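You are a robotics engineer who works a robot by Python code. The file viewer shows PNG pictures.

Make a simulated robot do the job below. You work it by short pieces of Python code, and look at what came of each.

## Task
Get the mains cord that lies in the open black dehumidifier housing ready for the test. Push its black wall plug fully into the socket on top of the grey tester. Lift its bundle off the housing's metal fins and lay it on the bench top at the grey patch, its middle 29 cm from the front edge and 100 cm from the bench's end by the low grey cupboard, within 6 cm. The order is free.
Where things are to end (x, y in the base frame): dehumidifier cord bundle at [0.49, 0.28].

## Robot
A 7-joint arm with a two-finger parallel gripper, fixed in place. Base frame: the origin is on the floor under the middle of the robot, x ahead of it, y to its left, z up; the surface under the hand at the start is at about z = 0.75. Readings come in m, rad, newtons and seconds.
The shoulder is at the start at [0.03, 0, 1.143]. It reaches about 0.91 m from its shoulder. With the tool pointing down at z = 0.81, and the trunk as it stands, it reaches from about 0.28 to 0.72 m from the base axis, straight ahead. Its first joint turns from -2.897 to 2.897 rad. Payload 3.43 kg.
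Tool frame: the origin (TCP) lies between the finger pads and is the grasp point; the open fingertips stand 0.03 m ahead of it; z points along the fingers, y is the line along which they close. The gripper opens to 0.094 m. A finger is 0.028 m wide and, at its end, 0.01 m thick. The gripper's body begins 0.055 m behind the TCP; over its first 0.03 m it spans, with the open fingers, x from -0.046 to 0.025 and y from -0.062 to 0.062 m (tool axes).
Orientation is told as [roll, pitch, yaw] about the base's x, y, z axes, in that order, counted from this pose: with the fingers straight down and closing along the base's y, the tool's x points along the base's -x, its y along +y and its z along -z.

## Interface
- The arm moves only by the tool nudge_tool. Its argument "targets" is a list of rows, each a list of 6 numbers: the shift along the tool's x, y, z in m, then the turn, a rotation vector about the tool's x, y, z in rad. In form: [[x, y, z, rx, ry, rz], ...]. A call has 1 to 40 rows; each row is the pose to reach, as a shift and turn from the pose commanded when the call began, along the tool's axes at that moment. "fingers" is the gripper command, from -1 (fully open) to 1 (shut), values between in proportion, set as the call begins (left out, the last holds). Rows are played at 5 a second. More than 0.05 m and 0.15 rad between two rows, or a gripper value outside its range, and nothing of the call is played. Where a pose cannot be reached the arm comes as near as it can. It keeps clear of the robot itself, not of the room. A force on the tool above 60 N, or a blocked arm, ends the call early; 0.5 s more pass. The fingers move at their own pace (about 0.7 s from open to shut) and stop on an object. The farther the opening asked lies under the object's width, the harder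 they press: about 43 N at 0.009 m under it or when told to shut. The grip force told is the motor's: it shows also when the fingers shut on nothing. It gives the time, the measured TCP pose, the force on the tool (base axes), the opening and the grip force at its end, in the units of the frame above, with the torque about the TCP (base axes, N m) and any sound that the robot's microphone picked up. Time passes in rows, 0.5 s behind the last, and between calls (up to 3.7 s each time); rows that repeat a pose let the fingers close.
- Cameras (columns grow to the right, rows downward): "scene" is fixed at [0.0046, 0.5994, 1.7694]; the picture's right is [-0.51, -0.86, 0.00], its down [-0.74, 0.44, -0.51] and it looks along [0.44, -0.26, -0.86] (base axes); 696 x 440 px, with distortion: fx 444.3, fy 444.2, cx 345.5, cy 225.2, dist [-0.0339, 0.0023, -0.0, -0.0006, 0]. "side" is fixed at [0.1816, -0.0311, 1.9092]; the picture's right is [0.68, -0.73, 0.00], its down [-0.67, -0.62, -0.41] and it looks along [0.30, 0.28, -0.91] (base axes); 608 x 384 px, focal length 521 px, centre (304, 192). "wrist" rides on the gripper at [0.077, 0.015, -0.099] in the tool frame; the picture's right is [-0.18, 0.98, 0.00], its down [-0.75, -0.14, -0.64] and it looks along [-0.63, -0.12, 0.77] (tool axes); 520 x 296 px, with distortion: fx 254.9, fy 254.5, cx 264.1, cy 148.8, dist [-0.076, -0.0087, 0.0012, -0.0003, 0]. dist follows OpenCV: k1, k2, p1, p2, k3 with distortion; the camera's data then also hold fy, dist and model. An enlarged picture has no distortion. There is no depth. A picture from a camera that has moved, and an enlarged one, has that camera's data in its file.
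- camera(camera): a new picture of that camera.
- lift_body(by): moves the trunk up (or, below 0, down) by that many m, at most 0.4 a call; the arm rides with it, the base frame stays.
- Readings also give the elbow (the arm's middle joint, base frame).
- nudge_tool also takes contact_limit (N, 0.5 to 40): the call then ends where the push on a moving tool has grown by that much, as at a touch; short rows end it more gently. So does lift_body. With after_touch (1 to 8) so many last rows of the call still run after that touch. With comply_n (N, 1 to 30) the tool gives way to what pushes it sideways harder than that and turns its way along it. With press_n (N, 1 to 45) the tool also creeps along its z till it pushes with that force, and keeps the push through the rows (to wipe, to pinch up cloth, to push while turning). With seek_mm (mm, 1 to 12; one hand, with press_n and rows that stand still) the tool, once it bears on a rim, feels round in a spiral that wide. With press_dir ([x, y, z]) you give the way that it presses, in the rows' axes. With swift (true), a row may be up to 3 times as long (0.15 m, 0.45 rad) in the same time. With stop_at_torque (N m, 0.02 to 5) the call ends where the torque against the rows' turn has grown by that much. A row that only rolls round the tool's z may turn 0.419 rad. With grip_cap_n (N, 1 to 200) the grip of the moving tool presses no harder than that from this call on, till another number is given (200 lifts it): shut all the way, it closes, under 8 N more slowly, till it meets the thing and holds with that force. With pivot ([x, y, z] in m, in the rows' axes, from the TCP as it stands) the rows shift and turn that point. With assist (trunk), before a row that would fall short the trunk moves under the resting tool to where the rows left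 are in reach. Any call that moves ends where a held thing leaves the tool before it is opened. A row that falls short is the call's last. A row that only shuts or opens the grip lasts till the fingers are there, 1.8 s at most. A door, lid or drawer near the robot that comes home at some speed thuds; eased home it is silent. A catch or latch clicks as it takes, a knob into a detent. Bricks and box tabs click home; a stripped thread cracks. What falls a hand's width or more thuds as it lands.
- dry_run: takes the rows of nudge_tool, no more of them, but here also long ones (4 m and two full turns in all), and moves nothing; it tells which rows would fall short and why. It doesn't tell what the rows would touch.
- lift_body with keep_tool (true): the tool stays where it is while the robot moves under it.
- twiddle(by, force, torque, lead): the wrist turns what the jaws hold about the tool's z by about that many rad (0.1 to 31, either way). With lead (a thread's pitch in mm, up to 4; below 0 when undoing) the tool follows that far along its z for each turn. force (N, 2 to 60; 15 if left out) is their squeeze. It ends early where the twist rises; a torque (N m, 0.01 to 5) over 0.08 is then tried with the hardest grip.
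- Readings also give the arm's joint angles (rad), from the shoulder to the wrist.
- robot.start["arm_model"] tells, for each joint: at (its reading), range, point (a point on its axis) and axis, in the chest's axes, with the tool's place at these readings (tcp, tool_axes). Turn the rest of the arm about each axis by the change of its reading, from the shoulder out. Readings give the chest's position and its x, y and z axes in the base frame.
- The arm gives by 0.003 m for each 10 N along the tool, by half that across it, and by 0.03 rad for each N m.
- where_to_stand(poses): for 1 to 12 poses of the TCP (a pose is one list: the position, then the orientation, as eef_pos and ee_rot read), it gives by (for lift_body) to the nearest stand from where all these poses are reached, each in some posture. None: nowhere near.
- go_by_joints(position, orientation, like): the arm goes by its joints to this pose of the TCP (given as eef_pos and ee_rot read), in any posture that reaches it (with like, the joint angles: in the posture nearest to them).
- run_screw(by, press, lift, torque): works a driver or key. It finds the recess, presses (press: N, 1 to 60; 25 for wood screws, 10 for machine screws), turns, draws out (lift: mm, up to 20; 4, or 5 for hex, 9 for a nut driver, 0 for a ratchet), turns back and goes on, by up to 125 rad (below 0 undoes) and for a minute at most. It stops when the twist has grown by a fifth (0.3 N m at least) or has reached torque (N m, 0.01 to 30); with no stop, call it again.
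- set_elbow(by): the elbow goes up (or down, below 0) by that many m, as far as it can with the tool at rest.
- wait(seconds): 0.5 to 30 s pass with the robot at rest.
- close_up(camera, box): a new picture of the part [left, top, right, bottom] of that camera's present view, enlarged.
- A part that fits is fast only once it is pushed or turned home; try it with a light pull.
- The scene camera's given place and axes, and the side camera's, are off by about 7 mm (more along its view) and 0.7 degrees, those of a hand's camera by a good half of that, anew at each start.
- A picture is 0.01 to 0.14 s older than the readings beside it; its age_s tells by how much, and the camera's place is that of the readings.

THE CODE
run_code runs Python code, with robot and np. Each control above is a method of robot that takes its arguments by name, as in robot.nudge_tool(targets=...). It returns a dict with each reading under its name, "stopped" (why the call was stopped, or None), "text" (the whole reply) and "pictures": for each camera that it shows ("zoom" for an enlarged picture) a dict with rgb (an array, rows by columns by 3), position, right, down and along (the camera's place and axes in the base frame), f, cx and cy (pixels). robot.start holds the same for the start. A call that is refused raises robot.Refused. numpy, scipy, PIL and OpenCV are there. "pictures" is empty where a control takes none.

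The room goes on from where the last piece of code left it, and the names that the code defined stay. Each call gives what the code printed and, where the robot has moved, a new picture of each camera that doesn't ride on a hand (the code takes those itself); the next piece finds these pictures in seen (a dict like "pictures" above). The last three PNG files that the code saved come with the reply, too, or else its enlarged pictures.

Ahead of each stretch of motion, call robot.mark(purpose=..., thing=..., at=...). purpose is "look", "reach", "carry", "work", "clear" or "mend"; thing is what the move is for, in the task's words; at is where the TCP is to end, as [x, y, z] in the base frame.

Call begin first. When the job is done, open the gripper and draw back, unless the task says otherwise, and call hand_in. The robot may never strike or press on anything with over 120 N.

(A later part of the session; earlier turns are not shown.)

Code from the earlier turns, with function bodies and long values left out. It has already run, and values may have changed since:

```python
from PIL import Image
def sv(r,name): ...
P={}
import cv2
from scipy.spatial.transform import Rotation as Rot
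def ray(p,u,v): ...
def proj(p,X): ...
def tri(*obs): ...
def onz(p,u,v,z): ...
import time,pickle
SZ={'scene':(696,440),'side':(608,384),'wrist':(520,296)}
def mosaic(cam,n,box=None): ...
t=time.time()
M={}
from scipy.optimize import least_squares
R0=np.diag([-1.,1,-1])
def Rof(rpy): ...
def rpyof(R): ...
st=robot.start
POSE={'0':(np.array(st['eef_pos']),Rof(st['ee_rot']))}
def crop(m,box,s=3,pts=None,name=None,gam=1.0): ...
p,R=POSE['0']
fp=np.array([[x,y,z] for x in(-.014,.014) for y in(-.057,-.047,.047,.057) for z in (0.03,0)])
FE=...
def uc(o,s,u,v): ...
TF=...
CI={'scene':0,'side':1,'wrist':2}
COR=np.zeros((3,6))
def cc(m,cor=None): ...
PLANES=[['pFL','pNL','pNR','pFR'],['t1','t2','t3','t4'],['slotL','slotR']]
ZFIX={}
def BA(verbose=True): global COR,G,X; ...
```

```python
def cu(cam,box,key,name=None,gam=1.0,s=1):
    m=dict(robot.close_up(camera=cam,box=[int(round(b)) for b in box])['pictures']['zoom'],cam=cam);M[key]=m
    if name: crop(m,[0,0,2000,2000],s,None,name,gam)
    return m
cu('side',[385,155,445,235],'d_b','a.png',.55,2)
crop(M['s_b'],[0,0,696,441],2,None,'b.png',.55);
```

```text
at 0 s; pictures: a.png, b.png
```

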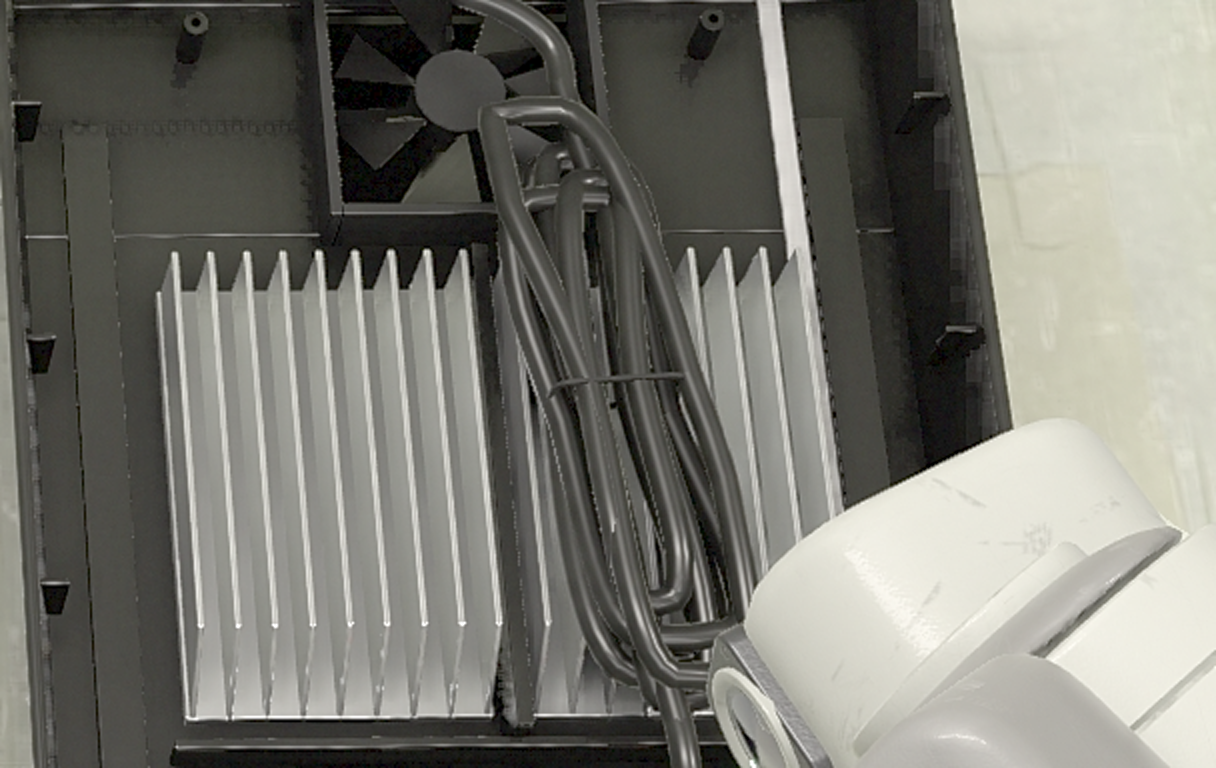

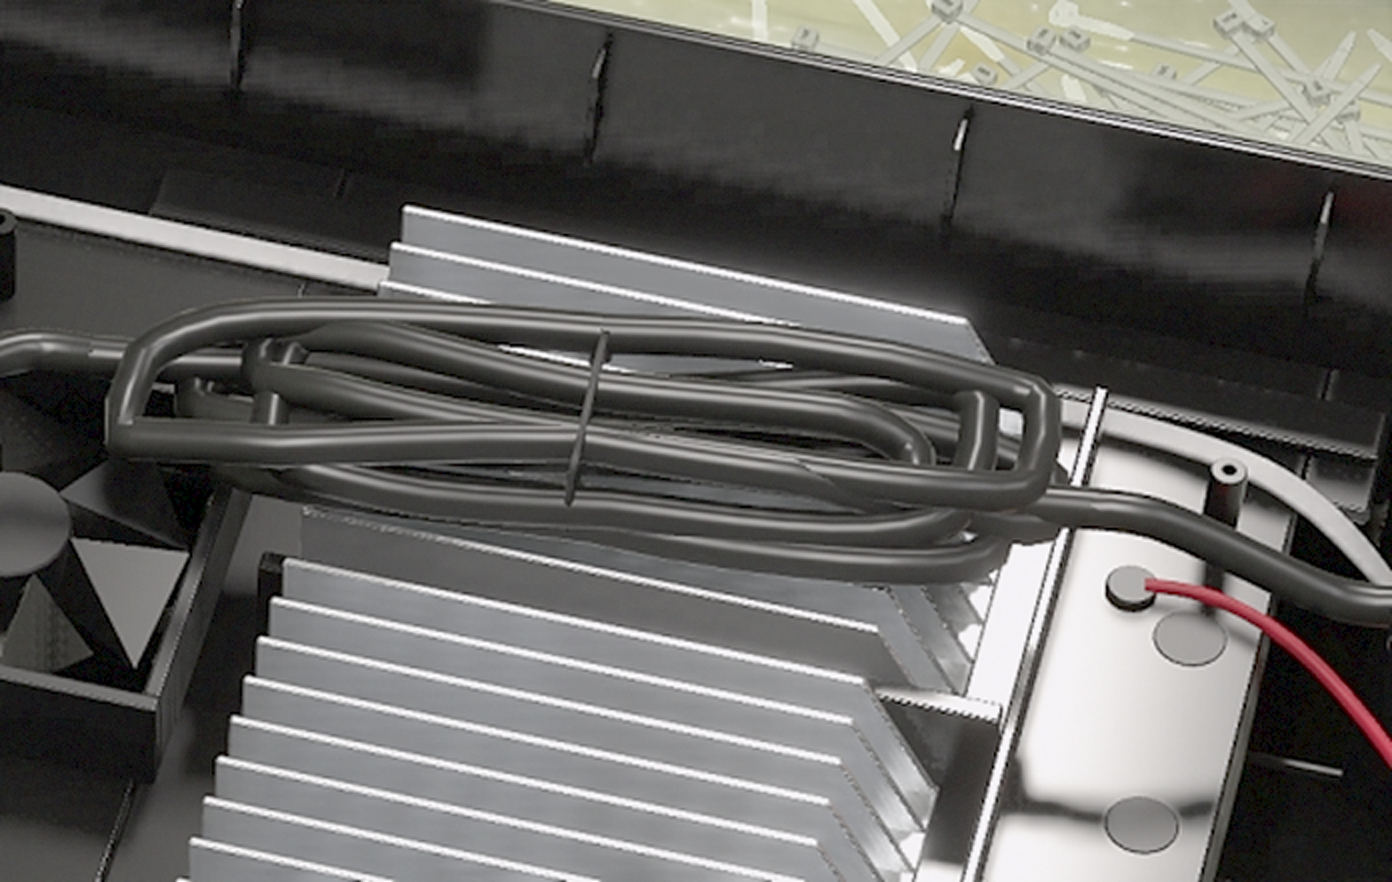

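```python
S=cc('s_b');D=cc('d_b')
for n,s,d in [('tieR',(606,333),(683,376)),('tieL',(570,500),(553,392)),('tieMid',(582,432),(590,379)),('farL',(122,438),(492,118)),('nearL',(1030,485),(675,675)),('fin9far',(286,561),(463,251)),('fin9near',(862,680),(499,623)),('fin10near',(877,629),(547,623)),('lowloopL',(985,560),(622,672)),('inner',(918,445),(680,598))]:
    print(n,tri((S,s[0]/2,s[1]/2),(D,d[0]/2,d[1]/2)))
S0,D0,W0=cc('s0'),cc('d0'),cc('w0')
print('grommet',tri((S0,996,558),(W0,1013,380)))
print('conn',tri((S0,1122,613),(W0,821,298)))
print('red term',tri((S0,921,552),(W0,1055,421)))
S=cc('s_plug');D=cc('d_plug')
print('tipL',tri((S,472,290),(D,272,341)));print('tipR',tri((S,489,234),(D,331,340)))
print('rootL',tri((S,400,273),(D,272,279)));print('rootR',tri((S,417,218),(D,330,277)));print('top',tri((S,346,220),(D,301,215)))
L=[onz(D0,u,v,z) for u,v,z in [(679,410,.76),(679,300,.756),(690,245,.756),(730,207,.756),(785,193,.756),(840,212,.756),(890,258,.756),(940,300,.77),(1000,285,.83),(1045,280,.872),(1150,284,.875),(1240,295,.865),(1278,320,.86),(1285,370,.86)]]
print(np.array(L),np.linalg.norm(np.diff(L,axis=0),axis=1).sum())
print('front edge',onz(D0,10,1100,.752),onz(D0,600,1083,.752),onz(D0,1780,1050,.752))
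```

```text
tieR (array([0.6883, 0.0888, 0.8801]), [0.0001, 0.0001])
tieL (array([0.6682, 0.1082, 0.8727]), [0.0004, 0.0004])
tieMid (array([0.673 , 0.1033, 0.8803]), [0.0001, 0.0001])
farL (array([0.7125, 0.1617, 0.8735]), [0.0003, 0.0003])
nearL (array([0.6332, 0.0463, 0.8746]), [0.0001, 0.0001])
fin9far (array([0.6872, 0.147 , 0.8619]), [0.0002, 0.0002])
fin9near (array([0.6217, 0.0833, 0.8621]), [0.0002, 0.0002])
fin10near (array([0.6291, 0.0756, 0.8621]), [0.0002, 0.0002])
lowloopL (array([0.6296, 0.0559, 0.8664]), [0.0001, 0.0001])
inner (array([0.6483, 0.0568, 0.8749]), [0.0001, 0.0001])
grommet (array([ 0.5877, -0.0058,  0.8587]), [0.0007, 0.0007])
conn (array([ 0.5576, -0.1167,  0.7657]), [0.0006, 0.0006])
red term (array([0.6353, 0.0197, 0.8338]), [0.0002, 0.0002])
tipL (array([0.4612, 0.3761, 0.7619]), [0.0, 0.0])
tipR (array([0.4702, 0.3672, 0.7617]), [0.0001, 0.0001])
rootL (array([0.4714, 0.3865, 0.7622]), [0.0, 0.0])
rootR (array([0.4803, 0.3778, 0.7621]), [0.0, 0.0])
top (array([0.4849, 0.391 , 0.7668]), [0.0002, 0.0002])
[[0.5001 0.407  0.76  ]
 [0.554  0.4623 0.756 ]
 [0.5861 0.4851 0.756 ]
 [0.6229 0.4864 0.756 ]
 [0.6543 0.4685 0.756 ]
 [0.6684 0.4336 0.756 ]
 [0.666  0.388  0.756 ]
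 [0.6598 0.3407 0.77  ]
 [0.6659 0.3023 0.83  ]
 [0.6667 0.273  0.872 ]
 [0.7039 0.2281 0.875 ]
 [0.7386 0.1895 0.865 ]
 [0.7437 0.165  0.86  ]
 [0.7219 0.1425 0.86  ]] 0.6134727744817943
front edge [-0.023   0.3784  0.752 ] [0.1974 0.1593 0.752 ] [ 0.6439 -0.2854  0.752 ]
at 0 s; pictures: none, as the robot has not moved
```

```python
from scipy.interpolate import splprep,splev
def dens(pts,n=600):
    t,_=splprep(np.array(pts,float).T,s=0);return np.array(splev(np.linspace(0,1,n),t)).T
ls=dens([(541,998),(470,987),(400,972),(355,940),(338,895),(350,850),(400,820),(460,797),(505,773),(530,740),(550,700),(575,645),(600,595),(630,535),(650,505),(670,497),(715,501)],40)
ld=dens([(679,420),(679,300),(690,245),(730,207),(785,193),(840,212),(890,258),(920,289),(945,301),(1000,285),(1045,280),(1150,284),(1240,295),(1278,320),(1287,370)])
RD=np.array([ray(D0,*q)[1] for q in ld]);oD=D0['position'];L=[];j0=0
for q in ls:
    o,d=ray(S0,*q);n=np.cross(RD,d);e=np.abs((n@(o-oD))/np.linalg.norm(n,axis=1));j=j0+np.argmin(e[j0:j0+45]);j0=j
    L.append(tri((S0,*q),(D0,*ld[j]))[0])
L=np.array(L);print(L[::3],np.linalg.norm(np.diff(L[::3],axis=0),axis=1).sum())
p,R=POSE['0']
def onplane(c,u,v,P0,n):
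    o,d=ray(c,u,v);return o+d*((P0-o)@n)/(d@n)
for q in[(497,679),(1296,583),(410,831),(1397,743)]: print('body',R.T@(onplane(W0,*q,p+R[:,0]*.0237,R[:,0])-p))
print('lens',R.T@(tri((S0,1210,220),(D0,1360,608))[0]-p),'tab',R.T@(tri((S0,1209,68),(D0,1621,541))[0]-p))
print('block corner',R.T@(tri((S0,1170,128),(D0,1385,528))[0]-p), R.T@(tri((S0,1212,95),(D0,1488,480))[0]-p))
eu=np.array([-np.sin(np.radians(45.7)),np.cos(np.radians(45.7)),0]);ev=np.array([eu[1],-eu[0],0]);pc=np.array([.4845,.391,.759])
for n,q,z in[('FRtop',(548,297),.848),('FRbot',(567,368),.756),('BRtop',(492,65),.848),('green',(541,358),.80),('sock',(500,243),.869)]:
    x=onz(D0,*q,z);print(n,x,'u,v',(x-pc)@eu,(x-pc)@ev)
cu('scene',[455,0,575,80],'s_g','a.png',.8,2);
```

```text
[[0.4958 0.4022 0.7609]
 [0.5283 0.4327 0.7512]
 [0.5563 0.4651 0.7517]
 [0.5933 0.4865 0.7579]
 [0.6438 0.4778 0.756 ]
 [0.654  0.4436 0.779 ]
 [0.6676 0.3946 0.7543]
 [0.6722 0.3466 0.7443]
 [0.6533 0.3196 0.8064]
 [0.6533 0.2956 0.8541]
 [0.6691 0.2652 0.8784]
 [0.6966 0.2276 0.8853]
 [0.7156 0.1909 0.9   ]
 [0.7172 0.1402 0.8744]] 0.6445328680005968
body [ 0.0237 -0.0456 -0.0546]
body [ 0.0237  0.0459 -0.0549]
body [ 0.0237 -0.0458 -0.0726]
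body [ 0.0237  0.046  -0.073 ]
lens [-0.0115  0.0547 -0.1215] tab [-0.0845  0.0026 -0.1417]
block corner [-0.0325  0.0671 -0.1571] [-0.0483  0.0462 -0.1699]
FRtop [0.4739 0.4777 0.848 ] u,v 0.06815094801917108 0.05467969918543361
FRbot [0.4739 0.4782 0.756 ] u,v 0.06846458859934527 0.05495894370513606
BRtop [0.5585 0.6175 0.848 ] u,v 0.10524383830409456 0.21374047657395112
green [0.4566 0.4743 0.8   ] u,v 0.07813080751019258 0.0401527614525068
sock [0.473  0.5124 0.869 ] u,v 0.09304243100876067 0.0788422872670021
at 0 s; pictures: a.png
```

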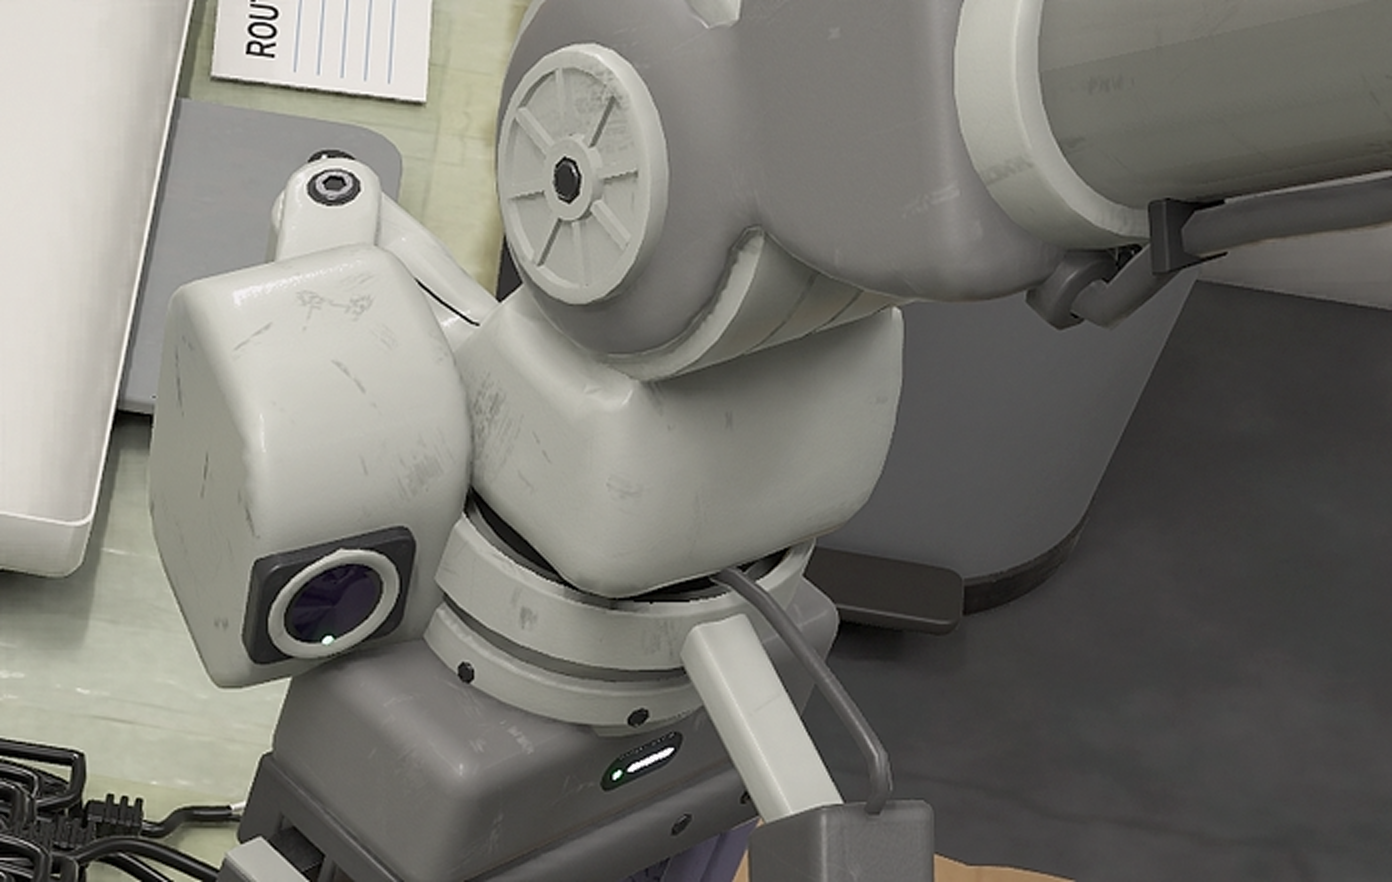

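```python
cu('side',[405,185,525,260],'d_g','b.png',.9,2)
SG=cc('s_g');DG=cc('d_g')
im=crop(M['d_g'],[0,0,2000,2000],2)
for i,q in enumerate([(175,295),(250,440),(225,685),(155,490),(380,248),(405,527),(255,560),(250,660),(413,615)]):
    o,d=ray(SG,q[0]/2,q[1]/2)
    for zt in np.arange(-.18,-.085,.01):
        Xw=o+d*((p[2]-zt)-o[2])/d[2];uv=proj(DG,Xw)[0]*2
        cv2.circle(im,(int(uv[0]),int(uv[1])),4 if abs(zt+.13)<.001 else 2,(255,0,0),-1)
    cv2.putText(im,str(i),(int(uv[0]),int(uv[1])),0,.7,(255,255,0),2)
    print(i,[ (R.T@(o+d*((p[2]-zt)-o[2])/d[2]-p)).round(3) for zt in(-.16,-.13,-.10)])
Image.fromarray(im).save('b.png')
def RT(yaw,al): return Rof([0,np.radians(al),np.radians(yaw)])
for al in (10,15,20,25):
    Rg=RT(45.7,al);pg=np.array([.487,.3935,.758])-.03*Rg[:,2]
    Ri=RT(59.5,al-90);pi_=np.array([.463,.552,.884])-.03*Ri[:,2]
    print(al,Rg[:,2],robot.where_to_stand(poses=[list(pg)+list(rpyof(Rg)),list(pg-.08*Rg[:,2])+list(rpyof(Rg)),list(pi_)+list(rpyof(Ri))])['text'])
```

```text
0 [array([-0.056,  0.069, -0.16 ]), array([-0.086,  0.035, -0.13 ]), array([-0.116,  0.002, -0.1  ])]
1 [array([-0.018,  0.082, -0.16 ]), array([-0.046,  0.05 , -0.13 ]), array([-0.073,  0.018, -0.1  ])]
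2 [array([ 0.03 ,  0.126, -0.16 ]), array([ 0.005,  0.096, -0.13 ]), array([-0.021,  0.066, -0.1  ])]
3 [array([-0.015,  0.105, -0.16 ]), array([-0.043,  0.074, -0.13 ]), array([-0.071,  0.043, -0.1  ])]
4 [array([-0.048,  0.028, -0.16 ]), array([-0.077, -0.007, -0.13 ]), array([-0.107, -0.042, -0.1  ])]
5 [array([ 0.014,  0.074, -0.16 ]), array([-0.012,  0.041, -0.13 ]), array([-0.038,  0.009, -0.1  ])]
6 [array([ 0.008,  0.102, -0.16 ]), array([-0.019,  0.07 , -0.13 ]), array([-0.045,  0.039, -0.1  ])]
7 [array([ 0.027,  0.118, -0.16 ]), array([ 0.002,  0.088, -0.13 ]), array([-0.024,  0.058, -0.1  ])]
8 [array([ 0.032,  0.088, -0.16 ]), array([ 0.007,  0.056, -0.13 ]), array([-0.018,  0.024, -0.1  ])]
10 [-0.1213 -0.1243 -0.9848] by: -0.1
15 [-0.1808 -0.1852 -0.9659] by: None
20 [-0.2389 -0.2448 -0.9397] by: None
25 [-0.2952 -0.3025 -0.9063] by: None
at 0 s; pictures: scene, side, b.png
```

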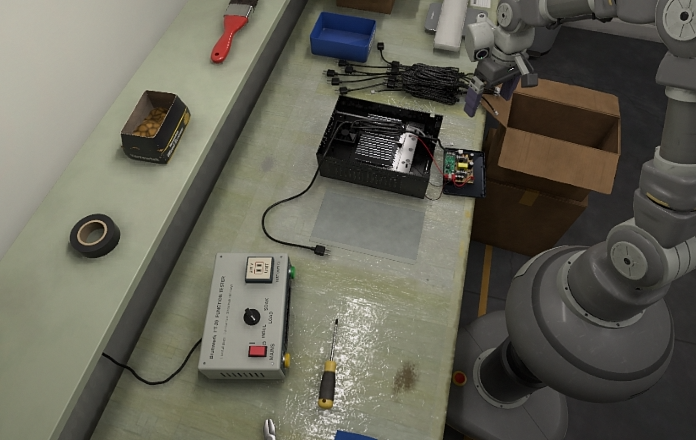

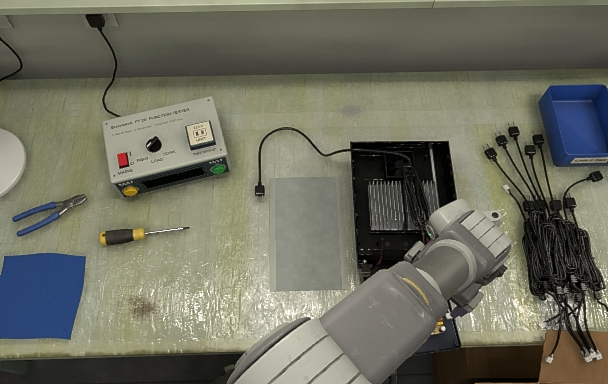

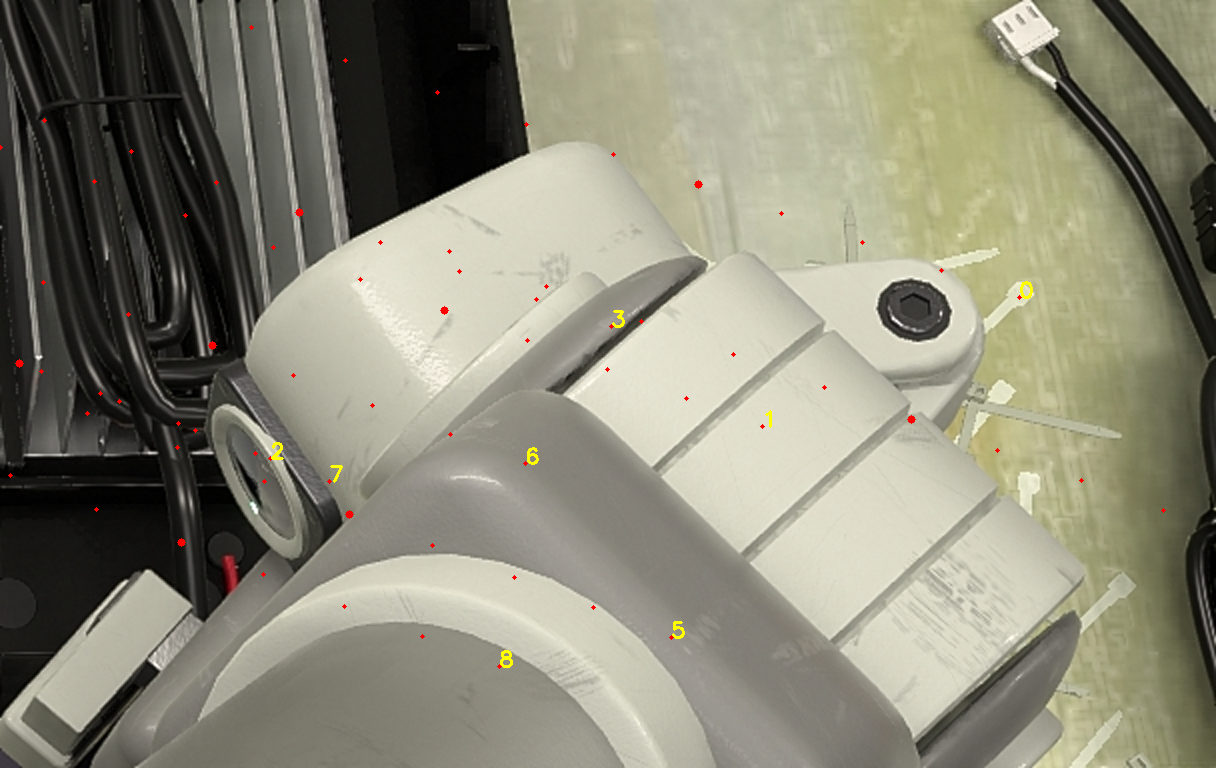

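```python
def pose6(p,R): return [float(v) for v in list(p)+list(rpyof(R))]
for al in (8,10,12,14,16,18):
    Rg=RT(45.7,al);pg=np.array([.487,.3935,.758])-.03*Rg[:,2]
    Ri=RT(59.5,al-90);pi_=np.array([.463,.552,.884])-.03*Ri[:,2]
    print(al,[robot.where_to_stand(poses=ps)['text'] for ps in([pose6(pg,Rg)],[pose6(pg+[0,0,.05],Rg)],[pose6(pi_,Ri),pose6(pi_+[0,0,.05],Ri)])])
print('bundle',robot.where_to_stand(poses=[pose6([.677,.099,.895],RT(51,0)),pose6([.66,.11,1.05],RT(51,0))])['text'])
am=st['arm_model'];AX=np.array(am['axis']);AX/=np.linalg.norm(AX,axis=1)[:,None];PT=np.array(am['point']);Q0=np.array(am['at']);RG=np.array(am['range'])
def fk(q,cz=1.1427):
    Rr=np.eye(3);t=np.zeros(3);pts=[];axs=[]
    for i in range(7):
        pts.append(Rr@PT[i]+t);axs.append(Rr@AX[i])
        Ri=Rot.from_rotvec(AX[i]*(q[i]-Q0[i])).as_matrix();t=t+Rr@(PT[i]-Ri@PT[i]);Rr=Rr@Ri
    c=np.array([0,0,cz]);return Rr@am['tcp']+t+c,Rr@np.array(am['tool_axes']).T,np.array(pts)+c,np.array(axs)
def ik(p,R,q,cz):
    q=np.array(q,float)
    for _ in range(200):
        x,Rx,pts,axs=fk(q,cz);e=np.r_[p-x,.3*Rot.from_matrix(R@Rx.T).as_rotvec()]
        if np.linalg.norm(e)<1e-5:break
        J=np.r_[np.cross(axs,x-pts).T,.3*axs.T];dq=J.T@np.linalg.solve(J@J.T+1e-4*np.eye(6),e);q=np.clip(q+dq*min(1,.1/np.abs(dq).max()),RG[:,0],RG[:,1])
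    return q,np.linalg.norm(e)
def seg(p0,R0_,p1,R1,n):
    w=Rot.from_matrix(R1@R0_.T).as_rotvec();return [(p0+(p1-p0)*s,Rot.from_rotvec(w*s).as_matrix()@R0_) for s in np.arange(1,n+1)/n]
for cz in(1.04,1.01):
  for al in(10,12,15):
    Rg=RT(45.7,al);pg=np.array([.487,.3935,.758])-.03*Rg[:,2];Ri=RT(59.5,al-90);pi_=np.array([.463,.552,.884])-.03*Ri[:,2]
    q=Q0
    for pp,RR in seg(p,R,pg,Rg,20):q,e=ik(pp,RR,q,cz)
    print(cz,al,q,round(e,4),end=' ')
    for pp,RR in seg(pg,Rg,pi_+[0,0,.05],Ri,20)+[(pi_,Ri)]:q,e=ik(pp,RR,q,cz)
    print(q,round(e,4))
```

```text
8 ['by: -0.1', 'by: -0.1', 'by: 0.0']
10 ['by: -0.1', 'by: -0.1', 'by: 0.0']
12 ['by: -0.1', 'by: -0.1', 'by: 0.0']
14 ['by: -0.1', 'by: -0.1', 'by: 0.0']
16 ['by: None', 'by: -0.1', 'by: 0.0']
18 ['by: None', 'by: None', 'by: 0.0']
bundle by: 0.0
1.04 10 [-0.6087  1.166   0.2268  1.0329 -0.2443  1.142   0.0432] 0.0 [-0.7182  0.949   0.1558  1.8288 -0.2386 -1.0081 -0.0383] 0.0
1.04 12 [-0.6152  1.1957  0.2276  0.9728 -0.2432  1.2064  0.0371] 0.0 [-0.7187  0.9315  0.1564  1.8302 -0.2362 -0.9578 -0.0349] 0.0
1.04 15 [-0.6263  1.2451  0.2277  0.8735 -0.2415  1.3066  0.0269] 0.0 [-0.7199  0.9067  0.1573  1.8291 -0.2333 -0.8806 -0.0291] 0.0
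1.01 10 [-0.6016  1.1151  0.2402  1.0448 -0.2457  1.1829  0.0452] 0.0 [-0.7013  0.879   0.178   1.8532 -0.2366 -0.9598 -0.0389] 0.0
1.01 12 [-0.6085  1.1447  0.2404  0.9859 -0.2448  1.246   0.0394] 0.0 [-0.7015  0.8622  0.1792  1.8526 -0.2344 -0.9082 -0.0354] 0.0
1.01 15 [-0.6201  1.1936  0.2397  0.8893 -0.2436  1.3441  0.0297] 0.0 [-0.7023  0.8385  0.1806  1.8486 -0.2318 -0.8292 -0.0293] 0.0
at 0 s; pictures: scene, side
```

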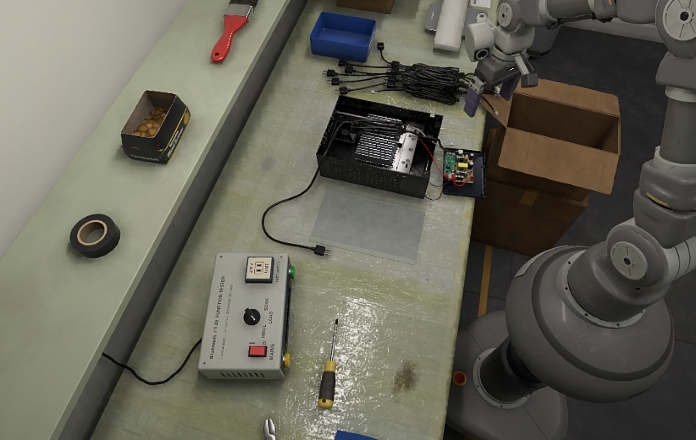

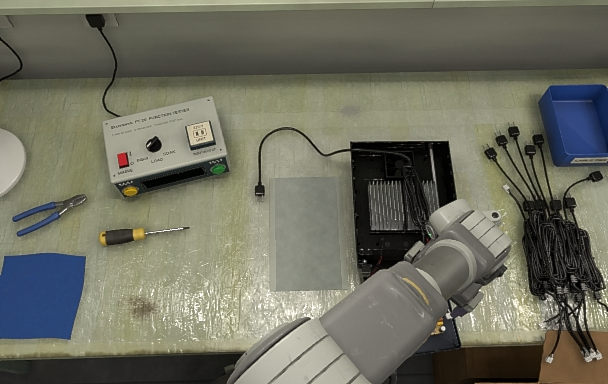

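```python
CMD=[np.array(st['eef_pos']),Rof(st['ee_rot'])]
def rows(path,base=None):
    p0,R0_=base or CMD
    return [[float(v) for v in np.r_[R0_.T@(pp-p0),Rot.from_matrix(R0_.T@RR).as_rotvec()]] for pp,RR in path]
for dz,al in((.10,14),(.12,16),(.14,18),(0,14)):
    Rg=RT(45.7,al);pg=np.array([.487,.3935,.758])-.03*Rg[:,2];Ri=RT(59.5,al-90);pi_=np.array([.463,.552,.884])-.03*Ri[:,2];up=np.array([0,0,1.])
    way=[(pg+.08*up,Rg),(pg,Rg),(pg+.06*up,Rg),(np.array([.47,.42,.93]),RT(50,-40)),(pi_+.06*up,Ri),(pi_,Ri),(pi_-.06*Ri[:,2],Ri),(np.array([.52,.3,1.0]),RT(55,-35)),(np.array([.677,.099,.97]),RT(51,0)),(np.array([.677,.099,.895]),RT(51,0)),(np.array([.63,.12,1.08]),RT(51,0)),(np.array([.49,.28,1.0]),RT(48,0)),(np.array([.49,.28,.785]),RT(48,0))]
    print(dz,al,robot.dry_run(targets=rows([(a_+dz*up,b_) for a_,b_ in way]))['text'])
```

```text
0.1 14 every row is in reach
0.12 16 every row is in reach
0.14 18 every row is in reach
0 14 every row is in reach
at 0 s; pictures: scene, side
```

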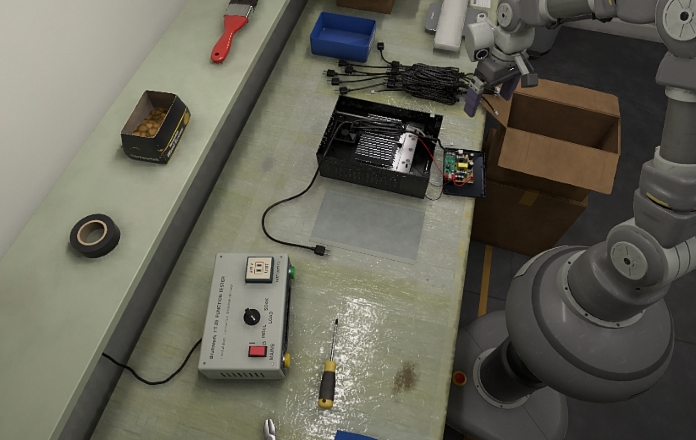

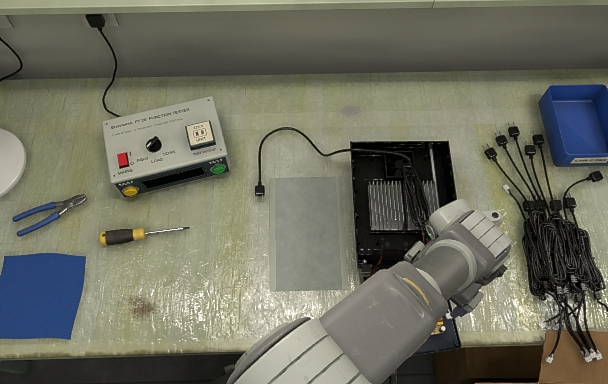

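```python
for al in(16,18,20,22):
    Rg=RT(45.7,al);pg=np.array([.487,.3935,.758])-.03*Rg[:,2]
    print(al,robot.dry_run(targets=rows([(pg+.08*up,Rg),(pg,Rg)]))['text'])
from scipy.interpolate import CubicSpline,PchipInterpolator
def smooth(way,vmax=.04,wmax=.12,start=None,nmin=3):
    way=[tuple(start or CMD)]+list(way);Rb=way[0][1]
    Y=np.array([np.r_[pp,Rot.from_matrix(Rb.T@RR).as_rotvec()] for pp,RR in way])
    def cost(Y):
        d=np.diff(Y,axis=0);return np.maximum(np.linalg.norm(d[:,:3],axis=1)/vmax,np.linalg.norm(d[:,3:],axis=1)/wmax)+1e-9
    t=np.r_[0,np.cumsum(cost(Y))];Z=PchipInterpolator(t,Y)(np.linspace(0,t[-1],500));s=np.r_[0,np.cumsum(cost(Z))]
    n=nmin
    while True:
        v=np.minimum(1,np.minimum(np.arange(1,n+1),np.arange(n,0,-1))/3.)
        if v.sum()>=s[-1]:break
        n+=1
    ss=np.cumsum(v)/v.sum()*s[-1];W=np.array([np.interp(ss,s,Z[:,k]) for k in range(6)]).T
    return [(w[:3],Rb@Rot.from_rotvec(w[3:]).as_matrix()) for w in W]
LOG=[]
def go(path,**kw):
    global CMD,last
    last=robot.nudge_tool(targets=rows(path),**kw);LOG.append(last);print(last['text'])
    pm,Rm=np.array(last['eef_pos']),Rof(last['ee_rot'])
    CMD=[np.array(path[-1][0]),path[-1][1]] if not last['stopped'] else [pm,Rm]
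    print('err',pm-path[-1][0],Rot.from_matrix(Rm@path[-1][1].T).as_rotvec());return last
def meas(): return np.array(last['eef_pos']),Rof(last['ee_rot'])
AL=14;Rg=RT(45.7,AL);pg=np.array([.487,.3935,.758])-.03*Rg[:,2]
path=smooth([(np.array([.487,.22,1.0]),RT(28,8)),(pg+.065*up,Rg)])
print(len(path),np.array([q[0] for q in path]));print(robot.dry_run(targets=rows(path))['text'])
```

```text
16 every row is in reach
18 every row is in reach
20 every row is in reach
22 would fall short: row 2 (row 2: the arm is stretched; short by 0.02 m and 0.0 rad; the last pose is in reach with the trunk moved by -0.05 m; with assist the robot looks for a place from which the rows are in reach)
15 [[ 0.4787 -0.0347  1.0802]
 [ 0.4796 -0.0085  1.0765]
 [ 0.4809  0.0303  1.0689]
 [ 0.4822  0.0687  1.059 ]
 [ 0.4834  0.1064  1.047 ]
 [ 0.4846  0.1436  1.0334]
 [ 0.4858  0.1802  1.0182]
 [ 0.4869  0.2163  1.0018]
 [ 0.4879  0.2512  0.9832]
 [ 0.4889  0.2841  0.9611]
 [ 0.4898  0.3151  0.9365]
 [ 0.4906  0.3444  0.9098]
 [ 0.4914  0.3722  0.8816]
 [ 0.4918  0.39    0.862 ]
 [ 0.4921  0.3987  0.8521]]
every row is in reach
at 0 s; pictures: scene, side
```

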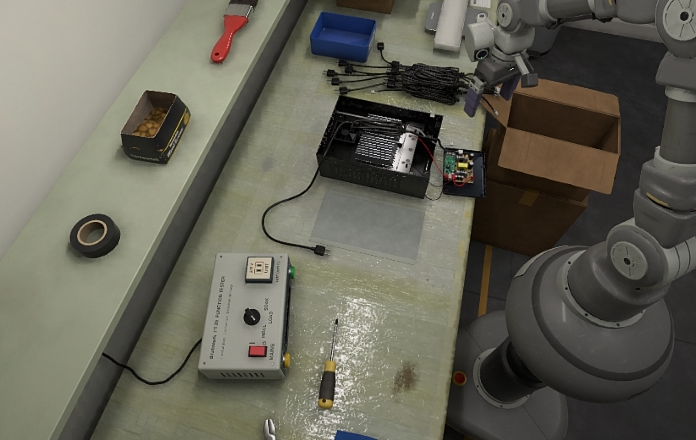

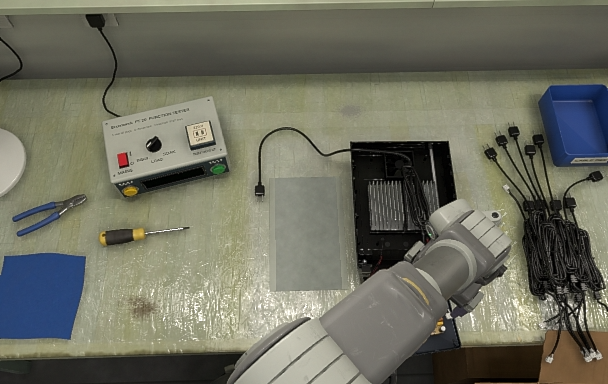

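```python
AL=15;Rg=RT(45.7,AL);pg=np.array([.487,.3935,.758])-.03*Rg[:,2]
path=smooth([(np.array([.487,.24,.995]),RT(30,9)),(pg+.06*up,Rg)])
robot.mark(purpose='reach',thing='black wall plug',at=[float(v) for v in pg])
go(path,fingers=-0.06)
POSE['1']=meas()
M['w1']=mosaic('wrist',3,[100,0,520,200]);Image.fromarray(M['w1']['rgb']).save('a.png')
print(M['w1']['position'],POSE['1'][1].T@(M['w1']['position']-POSE['1'][0]))
```

```text
clock: 3.6
eef_pos: [0.4928, 0.3997, 0.8478]
ee_rot: [0.003, 0.262, 0.793]
ft_force: [1.6, 0.4, -0.6]
wrist_torque: [-0.02, -0.01, -0.02]
gripper_width: 0.0496
gripper_force: 0.0
joint angles: [-0.641, 1.326, 0.197, 0.829, -0.218, 1.265, 0.016]
elbow: [0.3154, 0.2209, 1.195]
joints allow a turn about the tool's z of: [3.316, -3.316]
trunk travel left (down, up): [-0.152, 0.438]
chest position: [-0.0003, -0.0008, 1.1427]
chest axes: [[1.0, 0.0, -0.0002], [0.0, 1.0, -0.0003], [0.0002, 0.0003, 1.0]]
err [0.0004 0.0006 0.0008] [ 0.0019  0.0022 -0.0054]
[0.4497 0.3734 0.9628] [ 0.0771  0.0125 -0.0984]
at 4 s; pictures: scene, side, a.png
```

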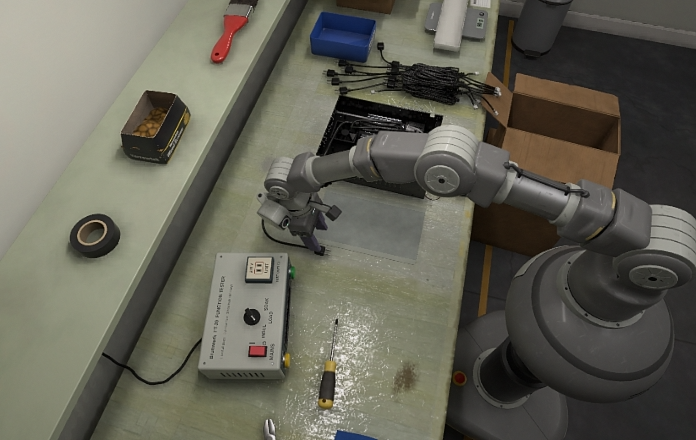

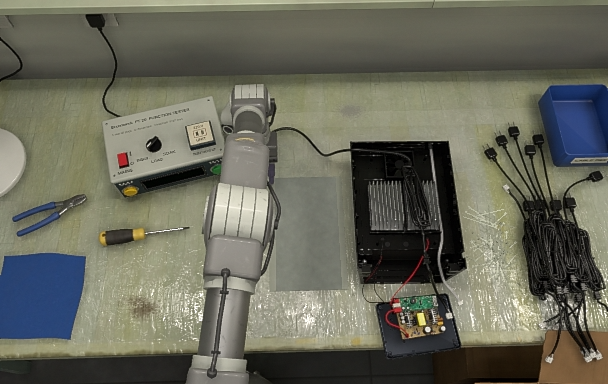

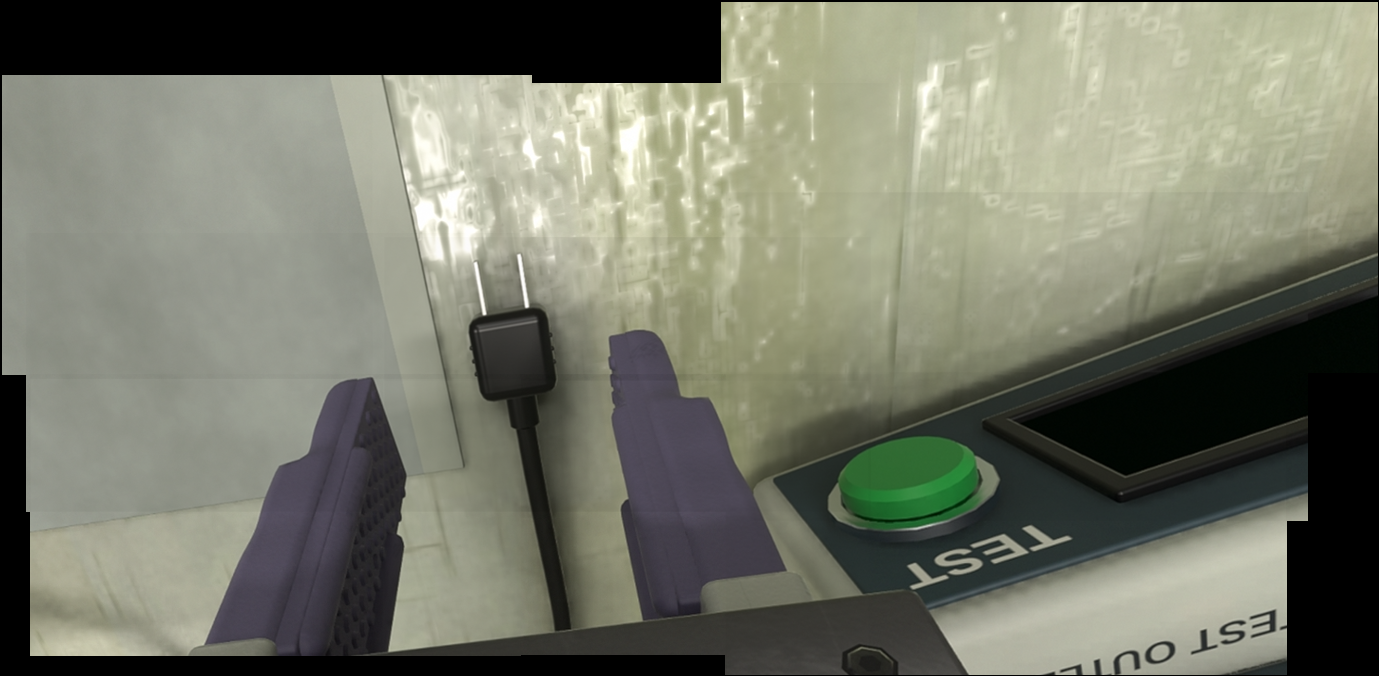

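```python
for k,pk in(('w0','0'),('w1','1')):
    m=M[k];pp,RR=POSE[pk];print(RR.T@(m['position']-pp),RR.T@m['right'],RR.T@m['down'],RR.T@m['along'])
print(fk(last['joint angles'])[0],fk(st['joint angles'])[0])
cu('scene',[255,185,355,265],'s1','a.png',.7,2)
cu('wrist',[230,60,310,160],'w1p','b.png',.7,2)
cu('side',[195,150,245,182],'d1t','c.png',.8,2);
print(M['w1p']['position'])
```

```text
[ 0.0748  0.0135 -0.0991] [-0.1859  0.9826 -0.002 ] [-0.7531 -0.1437 -0.6421] [-0.6311 -0.1179  0.7666]
[ 0.0771  0.0125 -0.0984] [-0.1846  0.9828 -0.001 ] [-0.7542 -0.1423 -0.6409] [-0.63   -0.1176  0.7676]
[0.4922 0.3993 0.8478] [ 0.4784 -0.0481  1.0826]
[0.4497 0.3734 0.9628]
at 4 s; pictures: a.png, b.png, c.png
```

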